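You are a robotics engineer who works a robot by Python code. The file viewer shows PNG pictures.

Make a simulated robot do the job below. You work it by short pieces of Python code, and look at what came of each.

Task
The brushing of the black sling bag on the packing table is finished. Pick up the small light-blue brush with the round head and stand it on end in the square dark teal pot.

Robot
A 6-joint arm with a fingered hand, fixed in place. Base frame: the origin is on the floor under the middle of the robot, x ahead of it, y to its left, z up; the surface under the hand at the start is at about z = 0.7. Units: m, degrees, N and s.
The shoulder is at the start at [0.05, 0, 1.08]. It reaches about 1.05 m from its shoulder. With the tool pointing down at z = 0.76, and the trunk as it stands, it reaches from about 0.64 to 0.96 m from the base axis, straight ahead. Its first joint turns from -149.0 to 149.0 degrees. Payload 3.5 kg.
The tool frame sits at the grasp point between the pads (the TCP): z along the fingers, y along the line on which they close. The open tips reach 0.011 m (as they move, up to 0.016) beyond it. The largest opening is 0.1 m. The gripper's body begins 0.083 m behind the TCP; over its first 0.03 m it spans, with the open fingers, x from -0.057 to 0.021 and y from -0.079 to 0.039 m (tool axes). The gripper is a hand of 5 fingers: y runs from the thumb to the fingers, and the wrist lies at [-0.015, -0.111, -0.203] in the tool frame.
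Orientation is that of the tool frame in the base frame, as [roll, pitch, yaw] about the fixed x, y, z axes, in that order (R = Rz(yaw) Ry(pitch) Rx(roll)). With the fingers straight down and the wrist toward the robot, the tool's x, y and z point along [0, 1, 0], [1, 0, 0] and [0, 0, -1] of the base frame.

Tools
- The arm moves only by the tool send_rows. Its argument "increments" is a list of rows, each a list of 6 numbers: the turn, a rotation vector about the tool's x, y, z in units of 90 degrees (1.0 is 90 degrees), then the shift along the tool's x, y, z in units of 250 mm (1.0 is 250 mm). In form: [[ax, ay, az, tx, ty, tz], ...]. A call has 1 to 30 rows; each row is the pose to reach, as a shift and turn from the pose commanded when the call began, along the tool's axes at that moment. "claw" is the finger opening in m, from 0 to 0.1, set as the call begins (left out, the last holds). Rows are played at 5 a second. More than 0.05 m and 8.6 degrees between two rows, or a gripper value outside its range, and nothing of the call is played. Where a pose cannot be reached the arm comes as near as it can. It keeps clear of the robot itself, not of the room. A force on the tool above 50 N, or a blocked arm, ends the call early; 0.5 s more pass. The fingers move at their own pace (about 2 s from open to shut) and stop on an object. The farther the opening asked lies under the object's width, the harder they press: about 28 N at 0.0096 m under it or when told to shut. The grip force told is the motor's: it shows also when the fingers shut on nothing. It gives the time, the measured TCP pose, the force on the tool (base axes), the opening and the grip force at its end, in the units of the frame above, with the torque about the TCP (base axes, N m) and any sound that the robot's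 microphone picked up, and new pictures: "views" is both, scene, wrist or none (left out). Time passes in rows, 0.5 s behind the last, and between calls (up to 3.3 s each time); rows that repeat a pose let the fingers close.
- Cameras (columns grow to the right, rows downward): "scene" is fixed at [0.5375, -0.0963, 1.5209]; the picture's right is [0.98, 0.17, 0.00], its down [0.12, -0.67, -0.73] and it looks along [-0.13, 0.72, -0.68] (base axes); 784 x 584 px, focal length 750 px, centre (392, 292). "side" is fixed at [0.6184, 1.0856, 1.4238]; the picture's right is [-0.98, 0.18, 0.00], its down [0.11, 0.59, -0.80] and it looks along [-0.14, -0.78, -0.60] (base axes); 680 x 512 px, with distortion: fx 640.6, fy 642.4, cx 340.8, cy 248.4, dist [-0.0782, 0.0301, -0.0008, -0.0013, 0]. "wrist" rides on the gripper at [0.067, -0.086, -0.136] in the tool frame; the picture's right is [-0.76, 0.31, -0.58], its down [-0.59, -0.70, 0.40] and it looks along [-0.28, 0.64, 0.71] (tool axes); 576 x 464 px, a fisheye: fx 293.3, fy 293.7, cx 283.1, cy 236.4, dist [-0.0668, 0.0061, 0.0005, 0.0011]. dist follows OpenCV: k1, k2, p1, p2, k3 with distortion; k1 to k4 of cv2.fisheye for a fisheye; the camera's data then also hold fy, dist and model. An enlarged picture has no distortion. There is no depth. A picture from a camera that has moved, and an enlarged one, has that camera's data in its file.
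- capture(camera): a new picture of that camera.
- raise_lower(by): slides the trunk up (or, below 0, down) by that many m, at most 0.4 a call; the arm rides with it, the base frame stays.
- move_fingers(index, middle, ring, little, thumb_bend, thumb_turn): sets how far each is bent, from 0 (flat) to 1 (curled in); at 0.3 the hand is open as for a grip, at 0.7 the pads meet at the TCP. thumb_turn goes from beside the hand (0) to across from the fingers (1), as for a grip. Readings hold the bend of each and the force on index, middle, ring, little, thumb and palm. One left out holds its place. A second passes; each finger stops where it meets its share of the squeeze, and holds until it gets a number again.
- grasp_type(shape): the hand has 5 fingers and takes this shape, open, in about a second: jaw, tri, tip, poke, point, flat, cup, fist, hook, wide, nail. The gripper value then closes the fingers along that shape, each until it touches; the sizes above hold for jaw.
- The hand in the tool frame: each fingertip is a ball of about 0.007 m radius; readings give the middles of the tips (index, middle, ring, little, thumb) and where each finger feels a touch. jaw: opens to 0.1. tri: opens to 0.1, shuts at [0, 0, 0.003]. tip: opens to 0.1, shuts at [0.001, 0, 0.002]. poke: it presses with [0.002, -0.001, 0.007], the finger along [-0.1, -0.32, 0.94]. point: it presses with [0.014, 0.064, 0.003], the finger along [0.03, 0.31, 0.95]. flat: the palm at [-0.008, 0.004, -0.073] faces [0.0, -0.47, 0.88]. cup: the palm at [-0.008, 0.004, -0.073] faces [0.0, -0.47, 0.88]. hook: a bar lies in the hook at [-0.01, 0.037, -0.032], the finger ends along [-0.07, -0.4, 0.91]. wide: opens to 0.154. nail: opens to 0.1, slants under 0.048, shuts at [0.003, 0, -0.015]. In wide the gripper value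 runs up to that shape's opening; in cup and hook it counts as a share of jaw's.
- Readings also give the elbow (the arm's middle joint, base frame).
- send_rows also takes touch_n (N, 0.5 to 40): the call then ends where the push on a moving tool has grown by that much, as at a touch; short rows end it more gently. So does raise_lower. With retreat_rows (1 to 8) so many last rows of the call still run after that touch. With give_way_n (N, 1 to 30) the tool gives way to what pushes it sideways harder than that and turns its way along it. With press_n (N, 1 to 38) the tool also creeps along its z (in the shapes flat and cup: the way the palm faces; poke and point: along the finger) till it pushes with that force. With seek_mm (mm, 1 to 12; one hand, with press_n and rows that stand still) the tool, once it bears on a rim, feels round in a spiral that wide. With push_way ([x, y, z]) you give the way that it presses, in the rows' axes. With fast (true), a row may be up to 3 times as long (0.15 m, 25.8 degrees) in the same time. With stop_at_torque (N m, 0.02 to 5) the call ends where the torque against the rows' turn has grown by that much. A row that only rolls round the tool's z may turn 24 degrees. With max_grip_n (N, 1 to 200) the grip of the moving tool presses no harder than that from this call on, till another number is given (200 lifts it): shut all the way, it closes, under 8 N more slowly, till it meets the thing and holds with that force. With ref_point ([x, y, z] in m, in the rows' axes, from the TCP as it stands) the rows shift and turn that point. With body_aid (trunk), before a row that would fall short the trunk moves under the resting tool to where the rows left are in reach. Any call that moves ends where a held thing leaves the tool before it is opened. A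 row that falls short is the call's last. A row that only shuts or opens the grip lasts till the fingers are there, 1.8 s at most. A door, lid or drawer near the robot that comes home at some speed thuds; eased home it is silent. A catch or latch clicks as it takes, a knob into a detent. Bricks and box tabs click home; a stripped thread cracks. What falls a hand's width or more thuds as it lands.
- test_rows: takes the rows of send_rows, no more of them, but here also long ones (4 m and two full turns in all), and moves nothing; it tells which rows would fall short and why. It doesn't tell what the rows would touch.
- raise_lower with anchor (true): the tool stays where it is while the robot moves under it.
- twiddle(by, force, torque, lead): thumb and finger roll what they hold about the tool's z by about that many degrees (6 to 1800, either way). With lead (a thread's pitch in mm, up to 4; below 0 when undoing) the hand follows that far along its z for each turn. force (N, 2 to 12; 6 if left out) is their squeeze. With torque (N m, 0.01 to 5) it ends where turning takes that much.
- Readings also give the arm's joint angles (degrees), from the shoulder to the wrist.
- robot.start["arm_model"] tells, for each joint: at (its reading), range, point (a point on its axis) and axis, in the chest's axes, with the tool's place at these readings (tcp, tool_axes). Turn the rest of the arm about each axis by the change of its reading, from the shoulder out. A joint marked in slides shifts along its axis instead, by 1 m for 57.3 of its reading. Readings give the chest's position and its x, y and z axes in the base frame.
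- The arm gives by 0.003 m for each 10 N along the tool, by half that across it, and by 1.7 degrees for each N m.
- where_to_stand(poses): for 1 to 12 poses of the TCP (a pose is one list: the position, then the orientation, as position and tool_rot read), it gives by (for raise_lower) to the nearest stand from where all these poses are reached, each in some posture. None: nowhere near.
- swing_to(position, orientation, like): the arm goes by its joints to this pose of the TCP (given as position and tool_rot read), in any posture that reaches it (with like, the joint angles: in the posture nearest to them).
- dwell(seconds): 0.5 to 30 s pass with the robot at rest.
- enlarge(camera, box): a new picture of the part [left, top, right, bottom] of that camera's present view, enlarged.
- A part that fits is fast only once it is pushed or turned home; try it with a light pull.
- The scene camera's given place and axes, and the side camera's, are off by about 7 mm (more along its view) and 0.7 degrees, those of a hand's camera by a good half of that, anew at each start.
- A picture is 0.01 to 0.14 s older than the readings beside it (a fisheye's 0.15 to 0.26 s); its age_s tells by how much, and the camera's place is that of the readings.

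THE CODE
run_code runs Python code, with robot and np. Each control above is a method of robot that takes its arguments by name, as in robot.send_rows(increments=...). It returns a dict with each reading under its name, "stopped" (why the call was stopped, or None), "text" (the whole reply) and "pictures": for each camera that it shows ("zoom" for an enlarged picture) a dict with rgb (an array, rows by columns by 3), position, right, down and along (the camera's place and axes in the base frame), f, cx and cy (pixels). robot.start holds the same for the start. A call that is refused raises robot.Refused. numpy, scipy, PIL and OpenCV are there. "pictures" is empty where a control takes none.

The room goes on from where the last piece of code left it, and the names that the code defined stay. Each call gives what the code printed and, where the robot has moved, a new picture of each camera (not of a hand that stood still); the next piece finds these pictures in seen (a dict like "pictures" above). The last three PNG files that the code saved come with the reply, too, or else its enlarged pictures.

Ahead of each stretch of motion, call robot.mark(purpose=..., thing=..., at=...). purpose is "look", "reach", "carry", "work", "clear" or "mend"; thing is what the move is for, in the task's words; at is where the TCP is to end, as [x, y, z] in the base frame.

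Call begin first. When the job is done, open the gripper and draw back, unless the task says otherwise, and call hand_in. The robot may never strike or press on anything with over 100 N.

Request:
begin()

```text
The code runs in /workdir/runs/start0.
clock: 0.0
position: [0.3616, 0.5011, 1.0199]
tool_rot: [179.9, 0.2, 90.0]
force: [0.0, -0.2, 0.1]
ft_torque: [0.0, 0.01, 0.04]
gripper_width: 0.0998
grip_force: 0.0
shape: jaw
bend: [0.3, 0.3, 0.3, 0.3, 0.3, 0.98]
finger forces: [0.1, 0.1, 0.1, 0.0, 0.1, 0.0]
fingertips: [[0.0054, 0.0551, 0.0], [-0.0119, 0.0573, 0.0047], [-0.0278, 0.0575, 0.0002], [-0.0435, 0.0527, -0.0212], [0.0001, -0.0584, 0.0027]]
joint angles: [-67.3, 105.2, 0.0, 3.7, -33.7, -89.1, 62.9]
elbow: [0.2171, 0.3945, 1.1963]
trunk travel left (down, up): [-0.575, 0.135]
chest position: [-0.0008, 0.0027, 1.0787]
chest axes: [[1.0, 0.0004, 0.0014], [-0.0004, 1.0, -0.0018], [-0.0014, 0.0018, 1.0]]
at 0 s; pictures: scene, wrist, side
```

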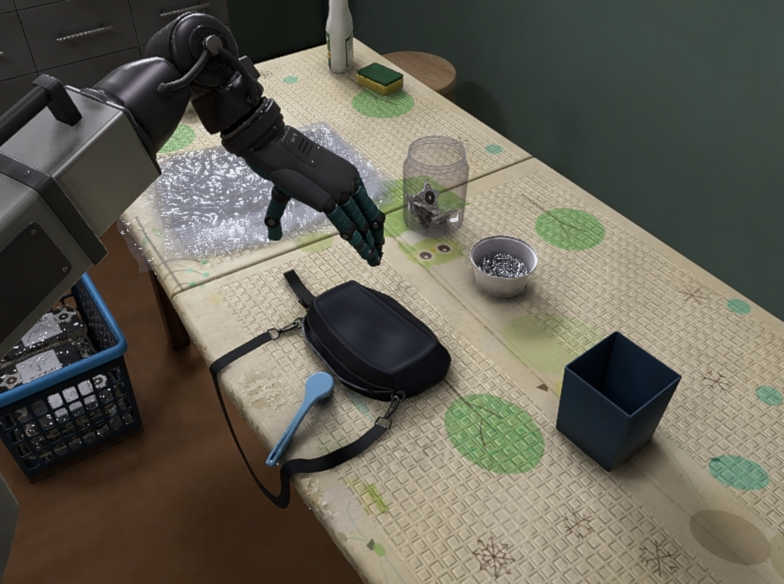

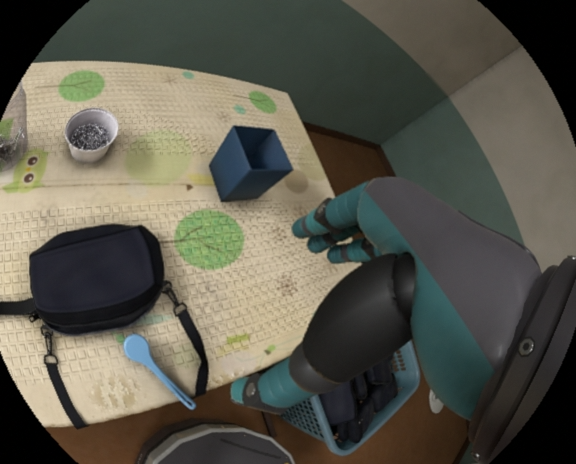

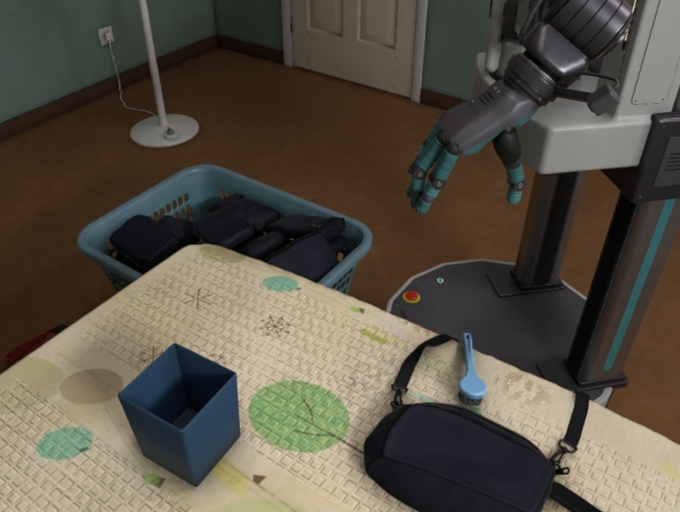

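```python
import json
from PIL import Image
print(robot.start.keys())
print(robot.start['arm_model'])
for k,v in robot.start['pictures'].items():
    print(k,{a:b for a,b in v.items() if a!='rgb'})
z1=robot.enlarge(camera='scene',box=[240,350,380,490])
z2=robot.enlarge(camera='side',box=[415,315,525,425])
z3=robot.enlarge(camera='wrist',box=[110,320,210,420])
for i,z in enumerate([z1,z2,z3]):
    p=z['pictures']['zoom']
    print({a:b for a,b in p.items() if a!='rgb'},p['rgb'].shape)
```

```text
dict_keys(['stopped', 'text', 'clock', 'position', 'tool_rot', 'force', 'ft_torque', 'gripper_width', 'grip_force', 'shape', 'bend', 'finger forces', 'fingertips', 'joint angles', 'elbow', 'trunk travel left (down, up)', 'chest position', 'chest axes', 'pictures', 'arm_model'])
{'at': [-67.29, 105.17, 0.0, 3.71, -33.68, -89.09, 62.93], 'range': [[-147.0, 147.0], [38.0, 138.0], [0.0, 0.0], [0.0, 19.0], [-164.0, 164.0], [-115.0, 115.0], [-172.0, 172.0]], 'point': [[0.0513, -0.0017, -0.1298], [0.0515, -0.0019, 0.0002], [0.1857, 0.3185, 0.0948], [0.2174, 0.3939, 0.1171], [0.2174, 0.3939, 0.1171], [0.2547, 0.4829, 0.1434], [0.2937, 0.4831, 0.0914]], 'axis': [[-0.0014, 0.0018, -1.0], [0.9225, -0.3861, -0.0019], [0.0, 0.0, 0.0], [0.373, 0.8899, 0.2627], [0.373, 0.8899, 0.2627], [0.7123, -0.456, 0.5335], [0.6004, 0.0023, -0.7997]], 'slides': [False, False, False, True, False, False, False], 'tcp': [0.3655, 0.4985, -0.0597], 'tool_axes': [[-0.0005, 1.0, 0.0025], [1.0, 0.0005, -0.0017], [-0.0017, 0.0025, -1.0]]}
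scene {'position': array([ 0.5375, -0.0963,  1.5209]), 'right': array([0.9846, 0.1749, 0.    ]), 'down': array([ 0.1196, -0.6734, -0.7296]), 'along': array([-0.1276,  0.7183, -0.6839]), 'f': 749.8, 'cx': 392.0, 'cy': 292.0, 'age_s': 0.038}
wrist {'position': array([0.2768, 0.5692, 1.1539]), 'right': array([ 0.3065, -0.7557,  0.5787]), 'down': array([-0.7018, -0.5901, -0.399 ]), 'along': array([ 0.643 , -0.2839, -0.7113]), 'f': 293.3, 'cx': 283.1, 'cy': 236.4, 'fy': 293.7, 'dist': array([-0.0668,  0.0061,  0.0005,  0.0011]), 'model': 'fisheye', 'age_s': 0.171}
side {'position': array([0.6184, 1.0856, 1.4238]), 'right': array([-0.9842,  0.1773,  0.    ]), 'down': array([ 0.1071,  0.5942, -0.7971]), 'along': array([-0.1414, -0.7845, -0.6038]), 'f': 640.6, 'cx': 340.8, 'cy': 248.4, 'fy': 642.4, 'dist': array([-0.0782,  0.0301, -0.0008, -0.0013,  0.    ]), 'model': 'radial', 'age_s': 0.03}
{'position': array([ 0.5375, -0.0963,  1.5209]), 'right': array([0.9846, 0.1749, 0.    ]), 'down': array([ 0.1196, -0.6734, -0.7296]), 'along': array([-0.1276,  0.7183, -0.6839]), 'f': 3127.5, 'cx': 734.1, 'cy': -241.9, 'age_s': 0.038} (584, 784, 3)
{'position': array([0.6184, 1.0856, 1.4238]), 'right': array([-0.9842,  0.1773,  0.    ]), 'down': array([ 0.1071,  0.5942, -0.7971]), 'along': array([-0.1414, -0.7845, -0.6038]), 'f': 2937.2, 'cx': -258.9, 'cy': -305.4, 'age_s': 0.03} (513, 680, 3)
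{'position': array([0.2768, 0.5692, 1.1539]), 'right': array([ 0.3065, -0.7557,  0.5787]), 'down': array([-0.7018, -0.5901, -0.399 ]), 'along': array([ 0.643 , -0.2839, -0.7113]), 'f': 924.0, 'cx': 813.9, 'cy': -279.4, 'age_s': 0.171} (576, 576, 3)
at 0 s; pictures: 002_zoom.png, 003_zoom.png, 004_zoom.png
```

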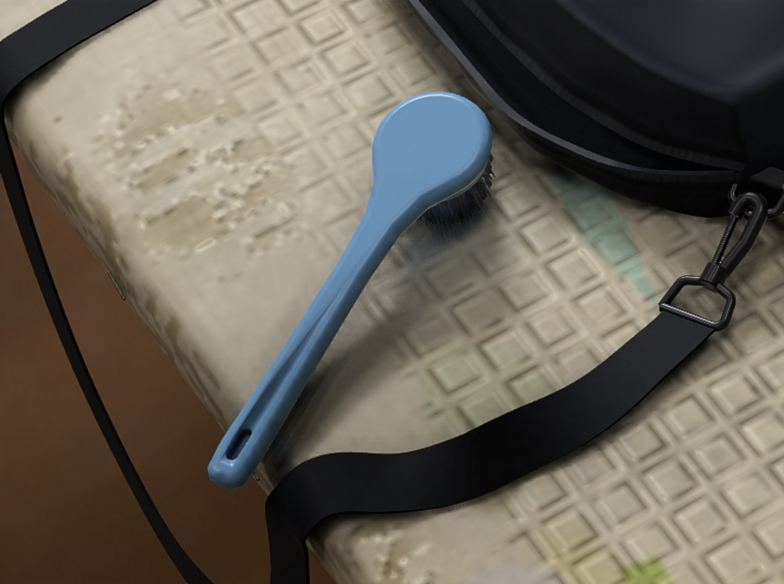

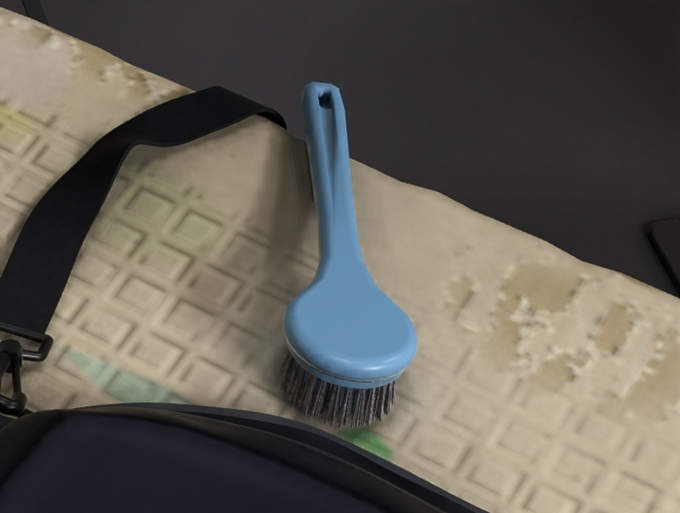

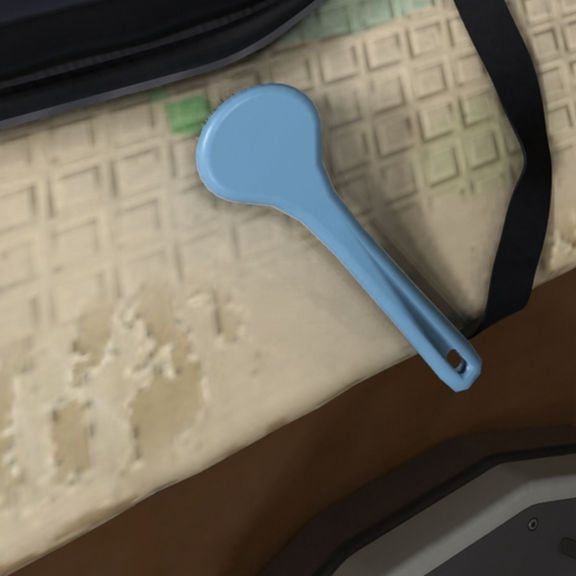

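```python
B=[z['pictures']['zoom'] for z in (z1,z2,z3)]
z4=robot.enlarge(camera='scene',box=[540,320,700,480])
z5=robot.enlarge(camera='side',box=[105,335,255,490])
z6=robot.enlarge(camera='wrist',box=[200,110,300,210])
P=[z['pictures']['zoom'] for z in (z4,z5,z6)]
for p in P: print({a:b for a,b in p.items() if a!='rgb'},p['rgb'].shape)
```

```text
{'position': array([ 0.5375, -0.0963,  1.5209]), 'right': array([0.9846, 0.1749, 0.    ]), 'down': array([ 0.1196, -0.6734, -0.7296]), 'along': array([-0.1276,  0.7183, -0.6839]), 'f': 2736.6, 'cx': -440.2, 'cy': -102.2, 'age_s': 0.038} (584, 784, 3)
{'position': array([0.6184, 1.0856, 1.4238]), 'right': array([-0.9842,  0.1773,  0.    ]), 'down': array([ 0.1071,  0.5942, -0.7971]), 'along': array([-0.1414, -0.7845, -0.6038]), 'f': 2064.5, 'cx': 865.6, 'cy': -279.2, 'age_s': 0.03} (513, 680, 3)
{'position': array([0.2768, 0.5692, 1.1539]), 'right': array([ 0.3065, -0.7557,  0.5787]), 'down': array([-0.7018, -0.5901, -0.399 ]), 'along': array([ 0.643 , -0.2839, -0.7113]), 'f': 1464.5, 'cx': 475.1, 'cy': 707.8, 'age_s': 0.171} (576, 576, 3)
at 0 s; pictures: 005_zoom.png, 006_zoom.png, 007_zoom.png
```

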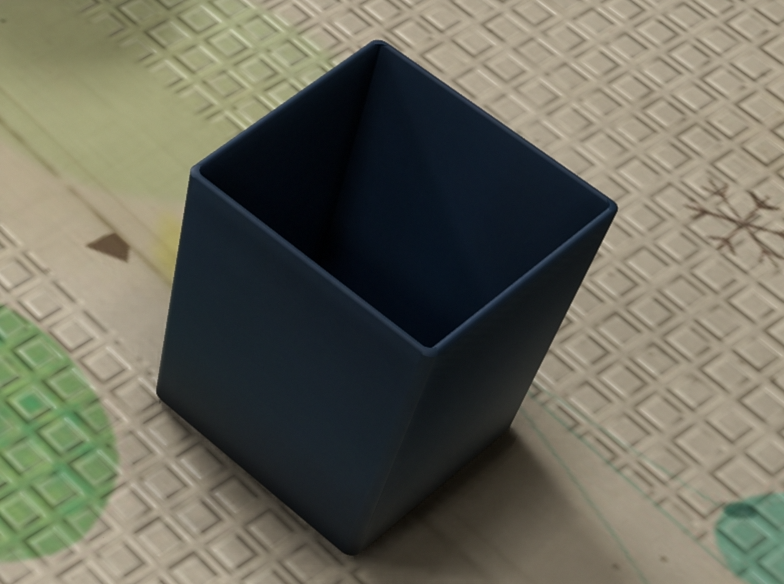

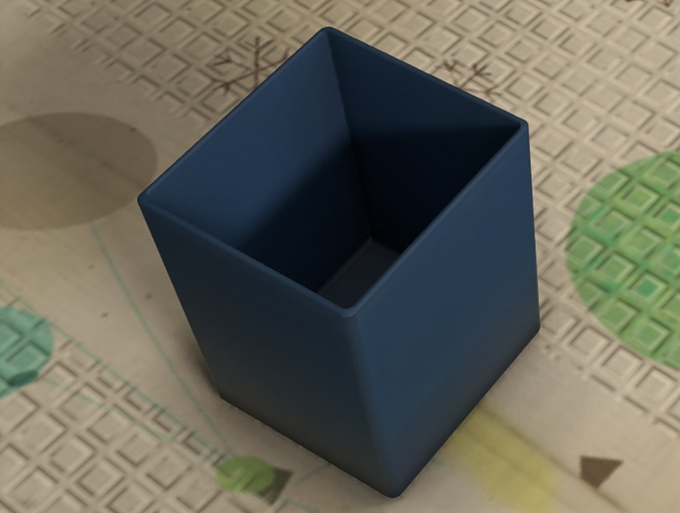

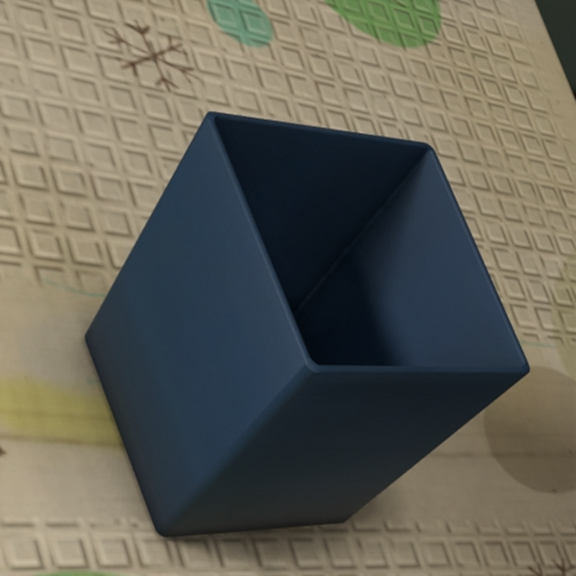

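```python
def ray(p,u,v):
    d=p['along']+p['right']*(u-p['cx'])/p['f']+p['down']*(v-p['cy'])/p['f']
    return np.array(p['position']),d/np.linalg.norm(d)
def tri(rs):
    A=np.zeros((3,3));b=np.zeros(3)
    for o,d in rs:
        M=np.eye(3)-np.outer(d,d);A+=M;b+=M@o
    x=np.linalg.solve(A,b)
    return x,[round(1000*np.linalg.norm(np.cross(x-o,d)),1) for o,d in rs]
def proj(p,X):
    X=np.atleast_2d(X)-p['position']
    z=X@p['along']
    return np.c_[X@p['right']/z*p['f']+p['cx'],X@p['down']/z*p['f']+p['cy']]
def onz(p,u,v,z):
    o,d=ray(p,u,v);return o+d*(z-o[2])/d[2]
np.set_printoptions(precision=4,suppress=True,linewidth=160)
pot={'far':[(379,41),(349,314),(210,113)],'right':[(617,207),(138,200),(432,146)],'near':[(430,354),(327,27),(530,372)],'left':[(192,171),(527,122),(311,370)],
'bfar':[None,(396,497),(85,338)],'bright':[(513,428),(221,396),None],'bnear':[(353,556),None,(345,521)],'bleft':[(157,395),(540,328),(163,535)]}
for k,v in pot.items():
    print(k,*tri([ray(p,*uv) for p,uv in zip(P,v) if uv]))
br={'hole':[(238,444),(326,98),(456,361)],'head':[(433,143),(351,322),(259,143)],'end':[(224,478),(321,85),(469,381)]}
for k,v in br.items():
    print(k,*tri([ray(p,*uv) for p,uv in zip(B,v) if uv]))
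```

```text
far [0.7107 0.6143 0.8264] [np.float64(6.4), np.float64(4.9), np.float64(2.1)]
right [0.7865 0.5495 0.8269] [np.float64(7.4), np.float64(6.0), np.float64(2.0)]
near [0.7206 0.4735 0.828 ] [np.float64(6.2), np.float64(6.0), np.float64(0.7)]
left [0.6452 0.5383 0.8272] [np.float64(5.2), np.float64(5.4), np.float64(0.8)]
bfar [0.7151 0.6072 0.7023] [np.float64(2.0), np.float64(2.0)]
bright [0.7801 0.5482 0.7023] [np.float64(5.8), np.float64(5.8)]
bnear [0.7156 0.4797 0.7084] [np.float64(2.2), np.float64(2.2)]
bleft [0.6523 0.5387 0.7046] [np.float64(5.8), np.float64(5.0), np.float64(1.0)]
hole [0.2929 0.4223 0.7135] [np.float64(1.8), np.float64(4.4), np.float64(2.8)]
head [0.3266 0.5335 0.7327] [np.float64(0.7), np.float64(4.1), np.float64(3.5)]
end [0.2902 0.4123 0.7091] [np.float64(1.3), np.float64(4.8), np.float64(3.8)]
at 0 s; pictures: none, as the robot has not moved
```

```python
from scipy.spatial.transform import Rotation as Rot
def RofRPY(r): return Rot.from_euler('xyz',r,degrees=True).as_matrix()
s=robot.start
R0=RofRPY(s['tool_rot']);p0=np.array(s['position'])
tips0=p0+np.array(s['fingertips'])@R0.T
print(tips0)
z7=robot.enlarge(camera='scene',box=[255,170,395,275])
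z8=robot.enlarge(camera='side',box=[395,120,535,225])
z9=robot.enlarge(camera='wrist',box=[215,200,375,420])
H=[z['pictures']['zoom'] for z in (z7,z8,z9)]
for p in H: print(proj(p,tips0))
```

```text
[[0.4167 0.5065 1.02  ]
 [0.4189 0.4892 1.0153]
 [0.4191 0.4733 1.0199]
 [0.4143 0.4577 1.0413]
 [0.3032 0.5012 1.0171]]
[[693.3767 389.1717]
 [687.9468 467.3184]
 [672.4149 503.5232]
 [627.1259 465.4855]
 [109.8213 352.744 ]]
[[144.7853 436.9669]
 [114.3967 414.7276]
 [ 97.3409 364.23  ]
 [105.454  254.6466]
 [586.4586 389.0937]]
[[292.8784  57.2914]
 [323.7381  89.3632]
 [366.3053 111.0303]
 [445.3389 125.812 ]
 [161.2116 438.4802]]
at 0 s; pictures: 008_zoom.png, 009_zoom.png, 010_zoom.png
```

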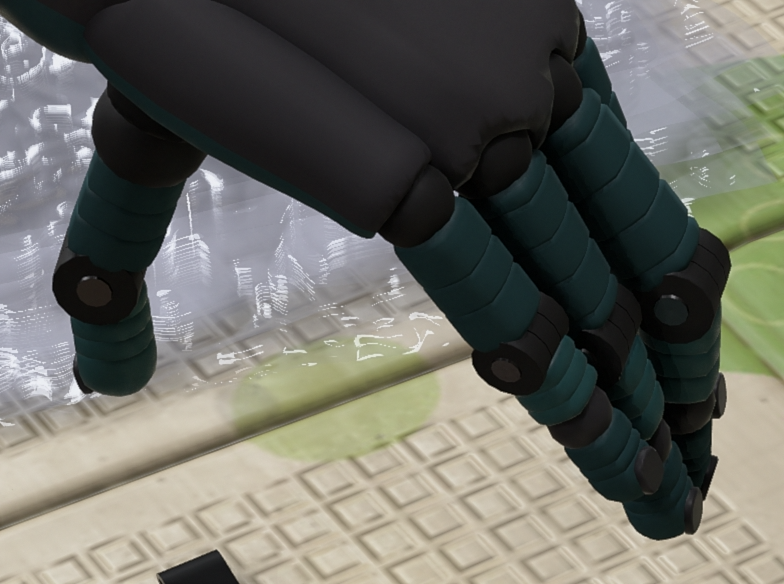

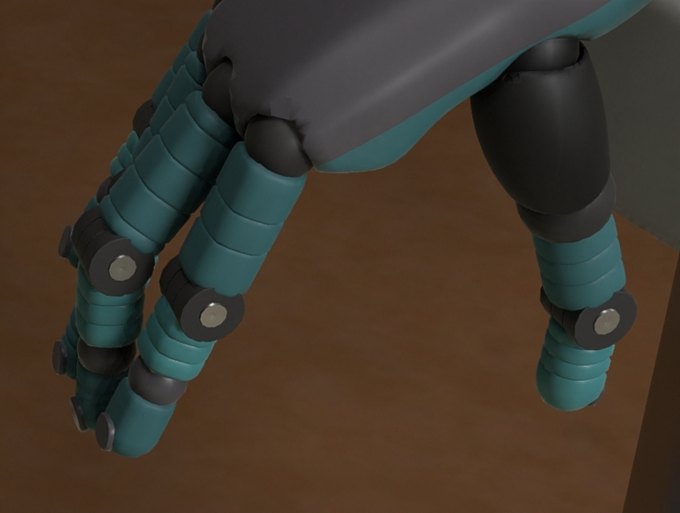

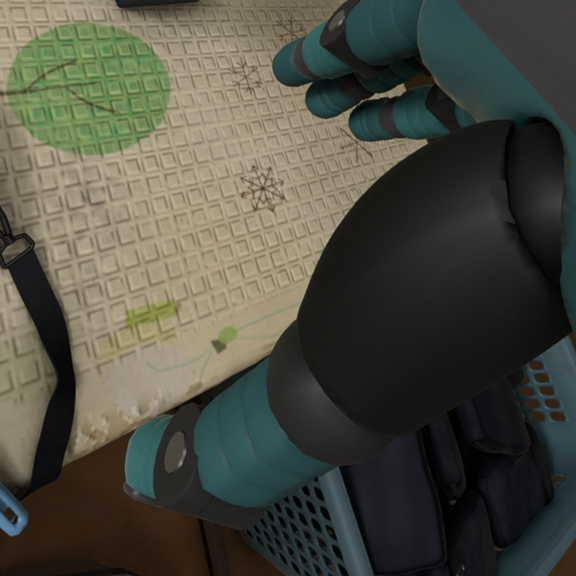

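```python
za=robot.enlarge(camera='scene',box=[350,370,680,584])
zb=robot.enlarge(camera='side',box=[130,280,440,510])
zc=robot.enlarge(camera='wrist',box=[150,170,340,380])
T=[z['pictures']['zoom'] for z in (za,zb,zc)]
```

```text
at 0 s; pictures: 011_zoom.png, 012_zoom.png, 013_zoom.png
```

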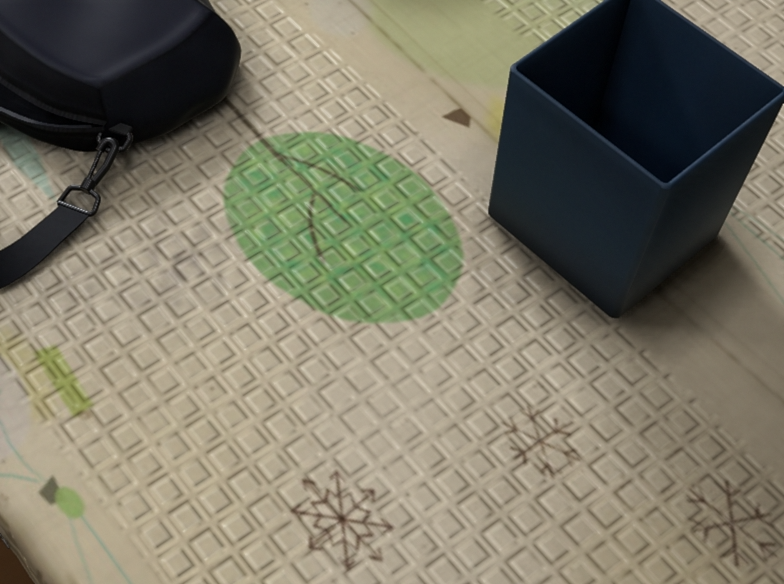

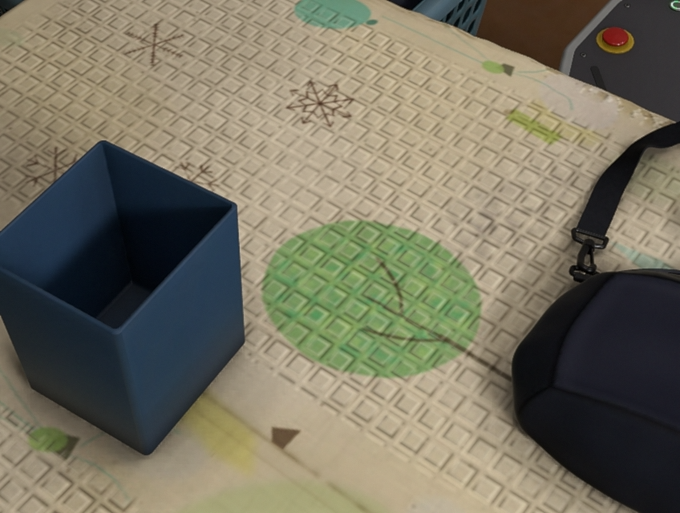

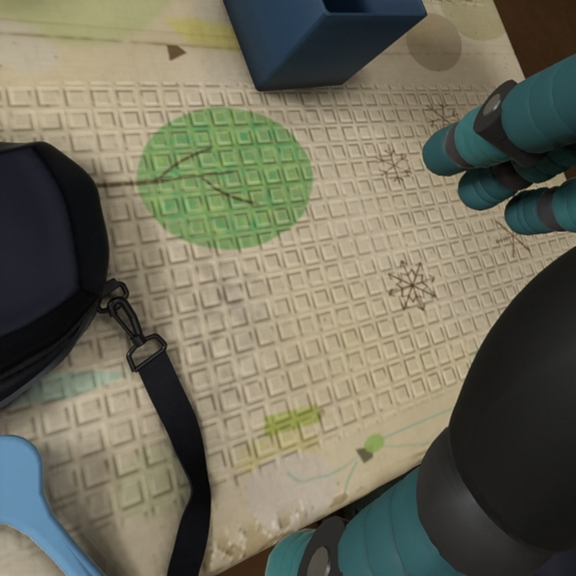

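```python
from scipy.optimize import least_squares
obs={}
def add(name,pics,uvs):
    obs[name]=[(i,p,np.array(uv,float)) for i,(p,uv) in enumerate(zip(pics,uvs)) if uv]
for k,v in pot.items(): add('pot_'+k,P,v)
for k,v in br.items(): add('br_'+k,B,v)
tab={'flake':[(342,519),(320,103),(412,286)],'tri':[(459,118),(284,437),(176,52)],'dot':[(68,502),(493,67),(374,443)],
'fl2':[(541,440),None,(394,164)],'fl3':[(732,518),(57,170),(441,116)],'fl4':[None,(154,43),(513,238)],'twig':[(319,258),(381,261),(254,203)],'twig2':[(361,189),(364,331),(211,148)],'fork':[(275,152),(446,339),(160,181)]}
for k,v in tab.items(): add('tab_'+k,T,v)
ctrl=[(0,H[0],(116,358),tips0[4]),(0,H[0],(660,503),tips0[2]),(1,H[1],(134,427),tips0[0]),(1,H[1],(570,380),tips0[4]),(2,H[2],(294,64),tips0[0]),(2,H[2],(327,96),tips0[1]),(2,H[2],(369,119),tips0[2])]
def corr(p,c):
    Rm=Rot.from_rotvec(c[3:]).as_matrix()
    q=dict(p);q['position']=p['position']+c[:3]
    for a in('right','down','along'): q[a]=Rm@p[a]
    return q
names=list(obs)
X0=np.array([tri([ray(p,*uv) for i,p,uv in obs[n]])[0] for n in names])
def res(x):
    C=x[:18].reshape(3,6);zt=x[18];X=x[19:].reshape(-1,3);r=[]
    for i in range(3):
        k=0.6 if i==2 else 1
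        r+=list(C[i,:3]/(0.005*k))+list(C[i,3:]/(np.radians(0.5)*k))
    for n,Xn in zip(names,X):
        for i,p,uv in obs[n]:
            o,d=ray(corr(p,C[i]),*uv); r+=list(np.cross(Xn-o,d)/(0.0015 if n in('br_end','br_head') or n.startswith('pot_b') else 0.0007))
        if n.startswith('tab'): r.append((Xn[2]-zt)/0.0005)
    for i,p,uv,Xc in ctrl:
        o,d=ray(corr(p,C[i]),*uv); r+=list(np.cross(Xc-o,d)/0.0018)
    return np.array(r)
sol=least_squares(res,np.r_[np.zeros(18),0.7,X0.ravel()])
C=sol.x[:18].reshape(3,6);zt=sol.x[18];XX=dict(zip(names,sol.x[19:].reshape(-1,3)))
print(sol.cost,zt);print(C[:,:3],np.degrees(C[:,3:]))
cov=np.linalg.inv(sol.jac.T@sol.jac);sd=np.sqrt(np.diag(cov))
for j,n in enumerate(names): print(n,XX[n],sd[19+3*j:22+3*j],[float(a) for a in tri([ray(corr(p,C[i]),*uv) for i,p,uv in obs[n]])[1]])
```

```text
28.00880621420908 0.705394395760642
[[ 0.0019 -0.0079  0.0043]
 [-0.0021 -0.0069 -0.0022]
 [ 0.0033  0.0013 -0.001 ]] [[ 0.3077 -0.3159  0.2218]
 [ 0.3572  0.1088 -0.2497]
 [-0.1122  0.2214  0.0928]]
pot_far [0.7093 0.6158 0.8281] [0.0019 0.0017 0.0018] [0.5, 0.2, 0.6]
pot_right [0.7851 0.551  0.828 ] [0.0022 0.0018 0.0018] [0.4, 0.3, 0.5]
pot_near [0.7196 0.4755 0.8284] [0.0019 0.0017 0.0017] [0.4, 0.3, 0.5]
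pot_left [0.6442 0.5403 0.8282] [0.0016 0.0015 0.0017] [0.2, 0.7, 0.8]
pot_bfar [0.7094 0.6087 0.7055] [0.0025 0.0022 0.0031] [0.6, 0.6]
pot_bright [0.7792 0.5498 0.7048] [0.0025 0.0023 0.0029] [0.7, 0.7]
pot_bnear [0.7201 0.482  0.7062] [0.0025 0.0021 0.003 ] [0.4, 0.4]
pot_bleft [0.6515 0.5404 0.7057] [0.002  0.0018 0.0026] [0.2, 0.6, 0.7]
br_hole [0.2927 0.4237 0.7116] [0.0013 0.0014 0.0022] [0.4, 0.3, 0.3]
br_head [0.3266 0.5352 0.7325] [0.0014 0.0015 0.0025] [1.3, 0.9, 1.5]
br_end [0.2899 0.4136 0.7071] [0.0015 0.0017 0.0026] [1.2, 0.5, 1.4]
tab_flake [0.5843 0.3408 0.7054] [0.0016 0.0017 0.0021] [0.3, 0.2, 0.5]
tab_tri [0.6327 0.6096 0.705 ] [0.0018 0.0016 0.0022] [0.1, 0.3, 0.3]
tab_dot [0.4511 0.3253 0.7054] [0.0014 0.0016 0.0021] [0.4, 0.3, 0.2]
tab_fl2 [0.6811 0.4024 0.7055] [0.002  0.0018 0.0022] [0.4, 0.4]
tab_fl3 [0.7725 0.3764 0.7059] [0.0023 0.002  0.0022] [0.9, 1.2, 1.3]
tab_fl4 [0.7037 0.2519 0.7052] [0.0022 0.0023 0.0022] [0.4, 0.4]
tab_twig [0.56   0.4936 0.7053] [0.0015 0.0014 0.0021] [0.5, 0.1, 0.5]
tab_twig2 [0.5784 0.545  0.7052] [0.0015 0.0015 0.0021] [0.7, 0.8, 0.7]
tab_fork [0.5287 0.5609 0.7058] [0.0014 0.0014 0.0021] [1.0, 1.1, 1.3]
at 0 s; pictures: none, as the robot has not moved
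```

```python
zd=robot.enlarge(camera='scene',box=[285,265,465,415])
ze=robot.enlarge(camera='side',box=[355,360,575,512])
zf=robot.enlarge(camera='wrist',box=[20,215,200,395])
G=[corr(z['pictures']['zoom'],C[i]) for i,z in enumerate((zd,ze,zf))]
Bc=[corr(p,C[i]) for i,p in enumerate(B)]
```

```text
at 0 s; pictures: 014_zoom.png, 015_zoom.png, 016_zoom.png
```

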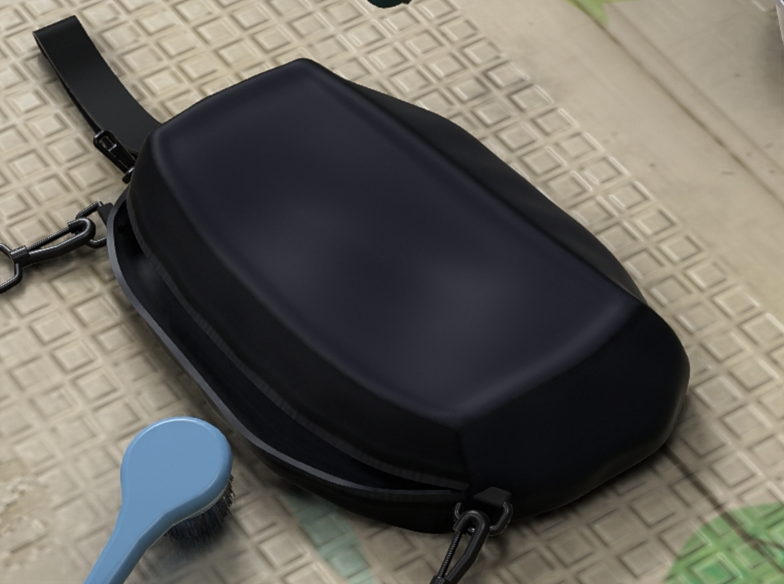

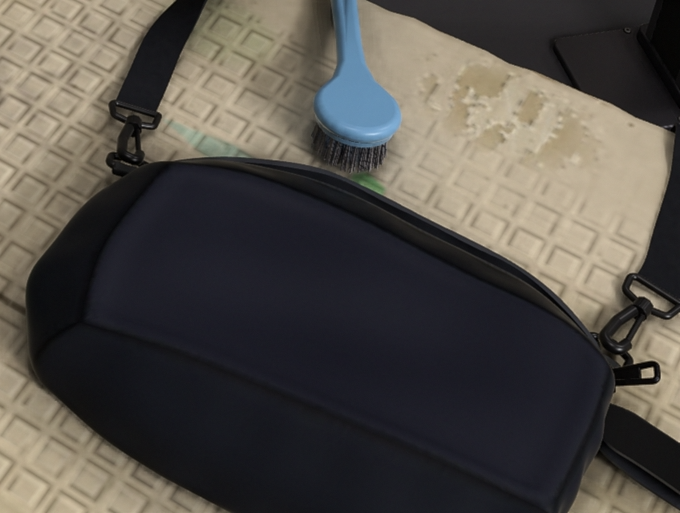

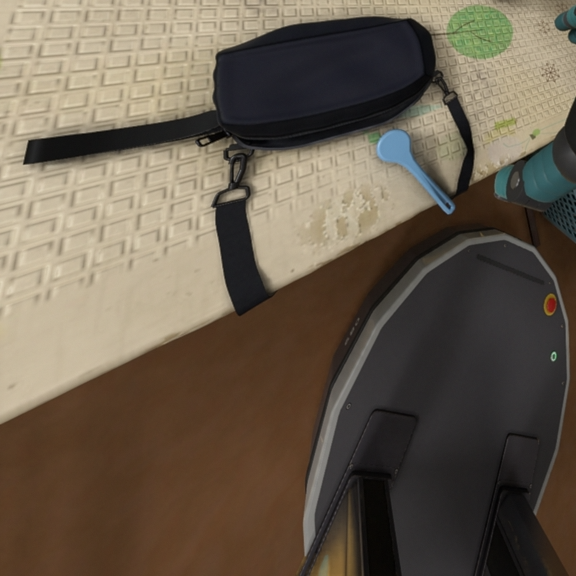

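```python
import cv2
def T3(pics,uvs):
    x,e=tri([ray(p,*uv) for p,uv in zip(pics,uvs) if uv]);return x,[float(a) for a in e]
print('top near-right',T3(G,[(461,426),(168,166),None]))
print('top far-right',T3(G,[(645,306),(84,320),None]))
print('top far-left',T3(G,[(304,60),(556,510),None]))
print('top near-left',T3(G,[(155,135),(612,375),None]))
# lip curve in scene; intersect with side-view curve
lipS=[(108,225),(113,265),(135,305),(175,360),(215,412),(250,450),(290,473),(350,490),(420,497)]
lipD=np.array([(168,162),(210,156),(260,158),(310,167),(350,177),(400,199),(450,223),(500,251),(540,281),(575,314),(595,343)],float)
from scipy.spatial import cKDTree
def dens(c,n=50): return np.vstack([np.linspace(a,b,n) for a,b in zip(c[:-1],c[1:])])
kt=cKDTree(dens(lipD))
for uv in lipS:
    zs=np.arange(0.70,0.80,0.0005);pts=np.array([onz(G[0],*uv,z) for z in zs]);d,_=kt.query(proj(G[1],pts));j=d.argmin();print(uv,pts[j],round(d[j],1))
# brush masks
masks=[]
for p in Bc:
    im=p['rgb'].astype(int)
    m=((im[...,2]-im[...,0]>35)&(im[...,2]>70)).astype(np.uint8)
    n,l,st,_=cv2.connectedComponentsWithStats(m);m=(l==1+st[1:,4].argmax()).astype(np.uint8);masks.append(m)
hd=XX['br_head'];ho=XX['br_hole']
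a=hd-ho;a/=np.linalg.norm(a);print(a,np.degrees(np.arctan2(a[1],a[0])),np.degrees(np.arcsin(a[2])))
lat=np.cross(a,[0,0,1]);lat/=np.linalg.norm(lat);nrm=np.cross(lat,a)
# carve
us=np.arange(-0.135,0.035,0.0005);vs=np.arange(-0.035,0.035,0.0005);ws=np.arange(-0.035,0.012,0.0005)
U,V,W=np.meshgrid(us,vs,ws,indexing='ij');pts=hd+U.reshape(-1,1)*a+V.reshape(-1,1)*lat+W.reshape(-1,1)*nrm
ok=np.ones(len(pts),bool)
for p,m in zip(Bc,masks):
    cs,_=cv2.findContours(m,cv2.RETR_EXTERNAL,cv2.CHAIN_APPROX_NONE);mm=np.zeros_like(m);cv2.drawContours(mm,cs,-1,1,-1);mm=cv2.dilate(mm,np.ones((3,3),np.uint8))
    uv=np.round(proj(p,pts)).astype(int);uv[:,0]=uv[:,0].clip(0,m.shape[1]-1);uv[:,1]=uv[:,1].clip(0,m.shape[0]-1)
    ok&=mm[uv[:,1],uv[:,0]]>0
ok=ok.reshape(U.shape)
for i in range(0,len(us),8):
    if ok[i].any(): print(round(us[i],3),'lat',np.round([vs[ok[i].any(1)].min(),vs[ok[i].any(1)].max()],4),'n',np.round([ws[ok[i].any(0)].min(),ws[ok[i].any(0)].max()],4))
print(us[ok.any((1,2))][[0,-1]])
img=np.vstack([ok.any(2).T,ok.any(1).T[::-1]]).astype(np.uint8)*255
Image.fromarray(cv2.resize(img,None,fx=3,fy=3,interpolation=cv2.INTER_NEAREST)).save('carve.png')
```

```text
top near-right (array([0.4247, 0.5612, 0.7436]), [0.1, 0.1])
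top far-right (array([0.4798, 0.6305, 0.7438]), [0.8, 0.8])
top far-left (array([0.3265, 0.741 , 0.7424]), [1.8, 1.8])
top near-left (array([0.2787, 0.6902, 0.7396]), [1.2, 1.2])
(108, 225) [0.2679 0.6583 0.7185] 0.3
(113, 265) [0.2761 0.6359 0.7205] 0.1
(135, 305) [0.2906 0.615  0.723 ] 0.2
(175, 360) [0.3121 0.5912 0.7225] 0.3
(215, 412) [0.3321 0.571  0.7205] 0.5
(250, 450) [0.3483 0.5575 0.7185] 0.3
(290, 473) [0.3648 0.5496 0.7185] 0.6
(350, 490) [0.3878 0.5443 0.7205] 0.6
(420, 497) [0.4132 0.5437 0.723 ] 0.5
[0.2863 0.9417 0.1768] 73.08922434637844 10.181065921600261
-0.127 lat [-0.0065  0.0055] n [-0.0135  0.001 ]
-0.123 lat [-0.007   0.0055] n [-0.0225  0.0035]
-0.119 lat [-0.007   0.0055] n [-0.0245  0.0065]
-0.115 lat [-0.007   0.0055] n [-0.025  0.009]
-0.111 lat [-0.007   0.0055] n [-0.0255  0.0115]
-0.107 lat [-0.007   0.0055] n [-0.0245  0.0115]
-0.103 lat [-0.0065  0.005 ] n [-0.024   0.0115]
-0.099 lat [-0.0065  0.005 ] n [-0.024   0.0115]
-0.095 lat [-0.0065  0.005 ] n [-0.023   0.0115]
-0.091 lat [-0.0065  0.005 ] n [-0.0225  0.0115]
-0.087 lat [-0.0065  0.005 ] n [-0.022   0.0115]
-0.083 lat [-0.0065  0.005 ] n [-0.0225  0.0115]
-0.079 lat [-0.006   0.0045] n [-0.0215  0.0115]
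-0.075 lat [-0.006  0.005] n [-0.0215  0.0115]
-0.071 lat [-0.006   0.0045] n [-0.0215  0.0115]
-0.067 lat [-0.006   0.0045] n [-0.021   0.0115]
-0.063 lat [-0.006  0.005] n [-0.022   0.0115]
-0.059 lat [-0.006  0.005] n [-0.022   0.0115]
-0.055 lat [-0.006  0.005] n [-0.0225  0.0115]
-0.051 lat [-0.006  0.005] n [-0.023   0.0115]
-0.047 lat [-0.0065  0.005 ] n [-0.0235  0.0115]
-0.043 lat [-0.0065  0.0055] n [-0.0235  0.0115]
-0.039 lat [-0.0065  0.0055] n [-0.025   0.0115]
-0.035 lat [-0.007  0.006] n [-0.026   0.0115]
-0.031 lat [-0.0075  0.0065] n [-0.029   0.0115]
-0.027 lat [-0.009   0.0075] n [-0.035   0.0115]
-0.023 lat [-0.0115  0.0085] n [-0.035   0.0115]
-0.019 lat [-0.0145  0.01  ] n [-0.035   0.0115]
-0.015 lat [-0.0165  0.013 ] n [-0.033   0.0115]
-0.011 lat [-0.018   0.0155] n [-0.03    0.0115]
-0.007 lat [-0.0195  0.0175] n [-0.0265  0.0115]
-0.003 lat [-0.0205  0.019 ] n [-0.023   0.0115]
0.001 lat [-0.02   0.019] n [-0.02    0.0115]
0.005 lat [-0.019   0.0185] n [-0.0165  0.0115]
0.009 lat [-0.018  0.017] n [-0.0135  0.0115]
0.013 lat [-0.016   0.0145] n [-0.01    0.0115]
0.017 lat [-0.012   0.0105] n [-0.0065  0.0065]
[-0.1305  0.0205]
at 0 s; pictures: carve.png
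```

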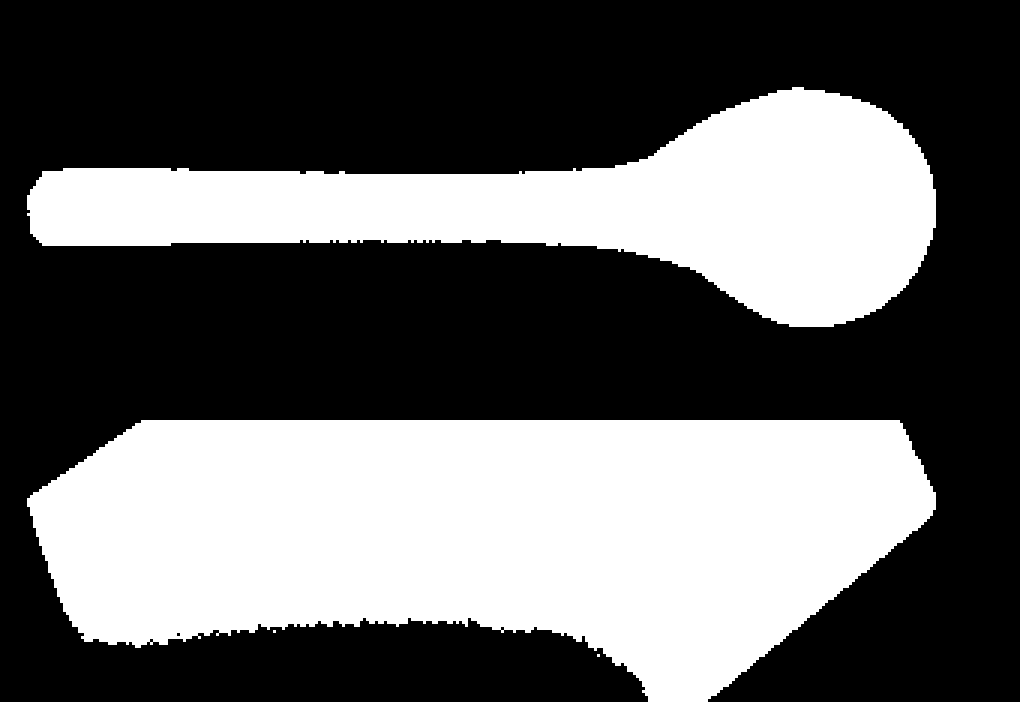

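```python
am=robot.start['arm_model']
def FK(q):
    Rm=np.eye(3);t=np.zeros(3)
    for i in range(7):
        ax=np.array(am['axis'][i]);pt=np.array(am['point'][i]);d=np.radians(q[i]-am['at'][i])
        if np.linalg.norm(ax)<.5: continue
        ax=ax/np.linalg.norm(ax)
        if am['slides'][i]: Ri=np.eye(3);ti=ax*d
        else: Ri=Rot.from_rotvec(ax*d).as_matrix();ti=pt-Ri@pt
        t=Rm@ti+t;Rm=Rm@Ri
    return Rm@np.array(am['tcp'])+t,Rm@np.array(am['tool_axes']).T
Rch=np.array(s['chest axes']).T;pch=np.array(s['chest position'])
def IK(p,R,q0,dz=0):
    def f(q):
        pp,RR=FK(q);return np.r_[Rch@pp+pch+[0,0,dz]-p,0.2*Rot.from_matrix((Rch@RR)@R.T).as_rotvec(),1e-3*q[2]]
    r=least_squares(f,q0);return r.x
Z=np.array([0,0,1.])
def Rtool(psi,th):
    h=np.array([np.cos(np.radians(psi)),np.sin(np.radians(psi)),0]);t=np.radians(th)
    x=np.cos(t)*h-np.sin(t)*Z;z=-np.cos(t)*Z-np.sin(t)*h
    return np.c_[x,np.cross(z,x),z]
def rpy(R): return Rot.from_matrix(R).as_euler('xyz',degrees=True)
def rowsfrom(poses,p,R):
    return [list(map(float,np.r_[Rot.from_matrix(R.T@Ri).as_rotvec()/(np.pi/2),R.T@(pi-p)/0.25])) for pi,Ri in poses]
hc=hd-0.005*nrm-0.0005*lat
print('head centre',hc)
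for th in (25,30,35,40):
    Rg=Rtool(73.1,th)
    print(th,IK(hc,Rg,s['joint angles']).round(1),IK(hc-0.06*Rg[:,2],Rg,s['joint angles']).round(1),IK(hc+0.06*Z,Rg,s['joint angles']).round(1))
    print(robot.test_rows(increments=rowsfrom([(hc+0.06*Z,Rg),(hc,Rg)],p0,R0))['text'])
for psi in (94,49,4):
    print(psi,IK(np.array([0.7146,0.5456,0.835]),Rtool(psi,-33),s['joint angles']).round(1))
```

```text
head centre [0.3264 0.5362 0.7276]
25 [-73.3  76.4   0.   11.7 -37.4 -99.2  83.3] [ -73.3   81.2    0.    12.5  -38.  -103.    80.3] [ -73.3   81.3    0.    11.   -38.  -103.1   80.2]
every row is in reach
fingertips at the last pose, as now bent (base frame): [[0.382, 0.526, 0.725], [0.379, 0.509, 0.728], [0.375, 0.496, 0.739], [0.37, 0.493, 0.764], [0.272, 0.553, 0.725]]
30 [ -73.3   76.1    0.    12.7  -38.  -103.    80.3] [ -73.3   80.7    0.    13.8  -38.8 -106.6   77.4] [ -73.3   81.    -0.    12.   -38.8 -106.8   77.2]
every row is in reach
fingertips at the last pose, as now bent (base frame): [[0.382, 0.526, 0.724], [0.379, 0.51, 0.729], [0.376, 0.497, 0.741], [0.371, 0.496, 0.767], [0.272, 0.553, 0.725]]
35 [ -73.3   75.8   -0.    13.7  -38.7 -106.6   77.3] [ -73.3   80.1   -0.    15.   -39.7 -110.    74.4] [ -73.3   80.5   -0.    13.   -39.7 -110.3   74.2]
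every row is in reach
fingertips at the last pose, as now bent (base frame): [[0.382, 0.526, 0.724], [0.379, 0.51, 0.73], [0.376, 0.499, 0.743], [0.372, 0.499, 0.769], [0.272, 0.552, 0.725]]
40 [ -73.3   75.3    0.    14.6  -39.7 -110.1   74.3] [ -73.3   79.4   -0.    16.2  -40.7 -113.2   71.5] [ -73.3   79.9    0.    13.9  -40.9 -113.6   71.1]
every row is in reach
fingertips at the last pose, as now bent (base frame): [[0.382, 0.526, 0.723], [0.379, 0.51, 0.731], [0.376, 0.5, 0.745], [0.373, 0.503, 0.771], [0.272, 0.552, 0.725]]
94 [-36.4  83.3   0.   12.8   4.4 -35.5  41.3]
49 [-46.4  83.5   0.   14.3 -43.5 -57.7 114.2]
4 [-50.5  84.4  -0.   20.8 -47.  -94.1 148.5]
at 0 s; pictures: scene, wrist, side
```

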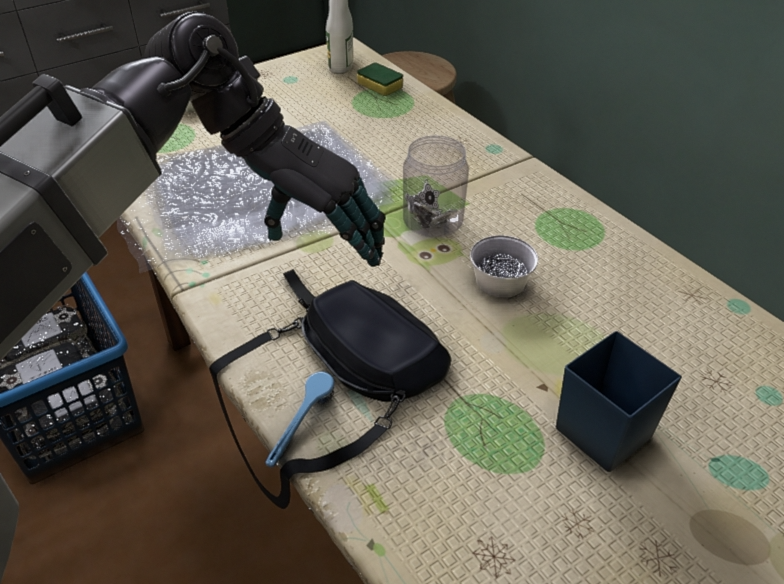

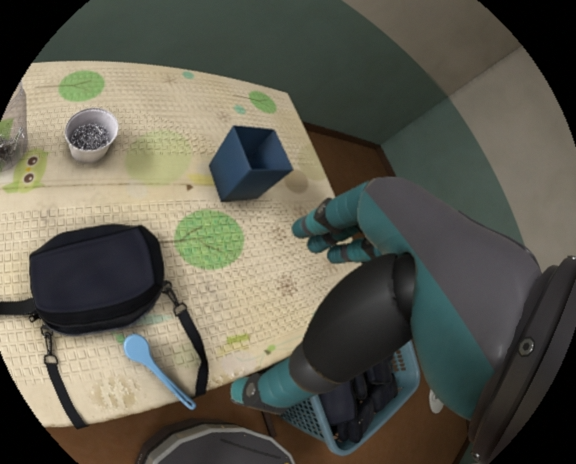

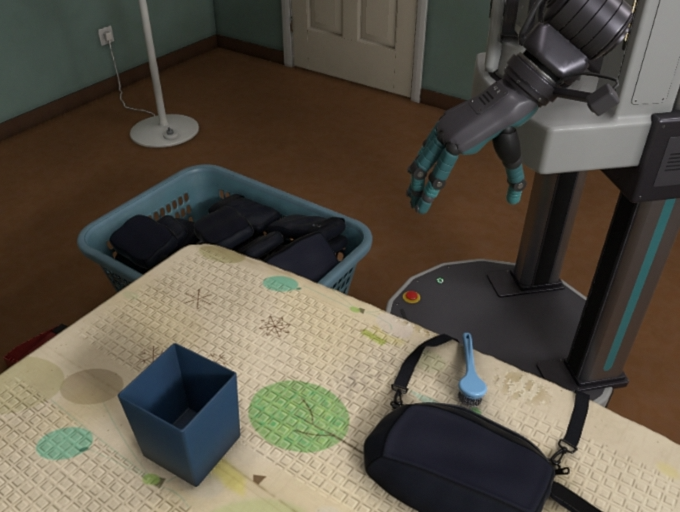

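```python
from scipy.spatial.transform import Slerp
def mj(n):
    t=np.arange(1,n+1)/n;return 0.5-0.5*np.cos(np.pi*t)
def line(pa,Ra,pb,Rb,n):
    sl=Slerp([0,1],Rot.from_matrix([Ra,Rb]))
    return [(pa+(pb-pa)*u,sl(min(u,1)).as_matrix()) for u in mj(n)]
def pose(r): return np.array(r['position']),RofRPY(r['tool_rot'])
Rg=Rtool(73.1,33)
ph=hc+0.045*Z
robot.mark(purpose='reach',thing='small light-blue brush',at=[float(v) for v in hc])
r=robot.grasp_type(shape='tri');print(r['text'])
pc,Rc=pose(r)
rows=rowsfrom(line(pc,Rc,ph,Rg,13),pc,Rc)
tt=robot.test_rows(increments=rows)['text'];print(tt)
if 'every row is in reach' in tt:
    r=robot.send_rows(increments=rows,claw=0.062);print(r['text'])
    pc,Rc=ph,Rg
    print(ph,rpy(Rg))
```

```text
clock: 0.9
position: [0.362, 0.5012, 1.0195]
tool_rot: [179.9, 0.2, 90.0]
force: [0.3, -0.4, -0.9]
ft_torque: [0.03, 0.0, 0.01]
gripper_width: 0.0998
grip_force: 0.1
shape: tri
bend: [0.31, 0.3, 0.91, 0.92, 0.29, 0.98]
finger forces: [0.1, 0.0, 0.0, 0.0, 0.0, 0.1]
fingertips: [[0.0091, 0.0547, 0.0004], [-0.0088, 0.0577, 0.0033], [-0.025, -0.0158, -0.0357], [-0.0348, -0.0139, -0.0426], [0.0001, -0.0584, 0.0027]]
joint angles: [-67.3, 105.1, 0.0, 3.7, -33.8, -89.1, 63.0]
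elbow: [0.2171, 0.3945, 1.1963]
trunk travel left (down, up): [-0.575, 0.135]
chest position: [-0.0008, 0.0027, 1.0787]
chest axes: [[1.0, 0.0, 0.0014], [0.0, 1.0, -0.0018], [-0.0014, 0.0018, 1.0]]
every row is in reach
fingertips at the last pose, as now bent (base frame): [[0.382, 0.528, 0.768], [0.379, 0.511, 0.774], [0.312, 0.54, 0.815], [0.312, 0.534, 0.827], [0.272, 0.552, 0.77]]
clock: 4.6
position: [0.3271, 0.5365, 0.7724]
tool_rot: [-180.0, 32.7, 73.0]
force: [0.8, -0.4, -0.3]
ft_torque: [0.04, 0.01, -0.01]
gripper_width: 0.0632
grip_force: 0.0
shape: tri
bend: [0.44, 0.45, 0.94, 0.96, 0.46, 0.99]
finger forces: [0.0, 0.0, 0.0, 0.0, 0.0, 0.0]
fingertips: [[0.0088, 0.0383, 0.0038], [-0.0086, 0.0372, 0.0041], [-0.0236, -0.016, -0.041], [-0.0337, -0.0165, -0.0487], [0.0007, -0.0395, 0.0028]]
joint angles: [-73.1, 79.6, 0.0, 12.7, -39.0, -107.5, 76.2]
elbow: [0.2219, 0.5656, 0.9733]
joints allow a turn about the tool's z of: [10.0, -130.0]
trunk travel left (down, up): [-0.575, 0.135]
chest position: [-0.0008, 0.003, 1.0787]
chest axes: [[1.0, 0.0, 0.0014], [0.0, 1.0, -0.0021], [-0.0014, 0.0021, 1.0]]
[0.3264 0.5362 0.7726] [180.   33.   73.1]
at 5 s; pictures: scene, wrist, side
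```

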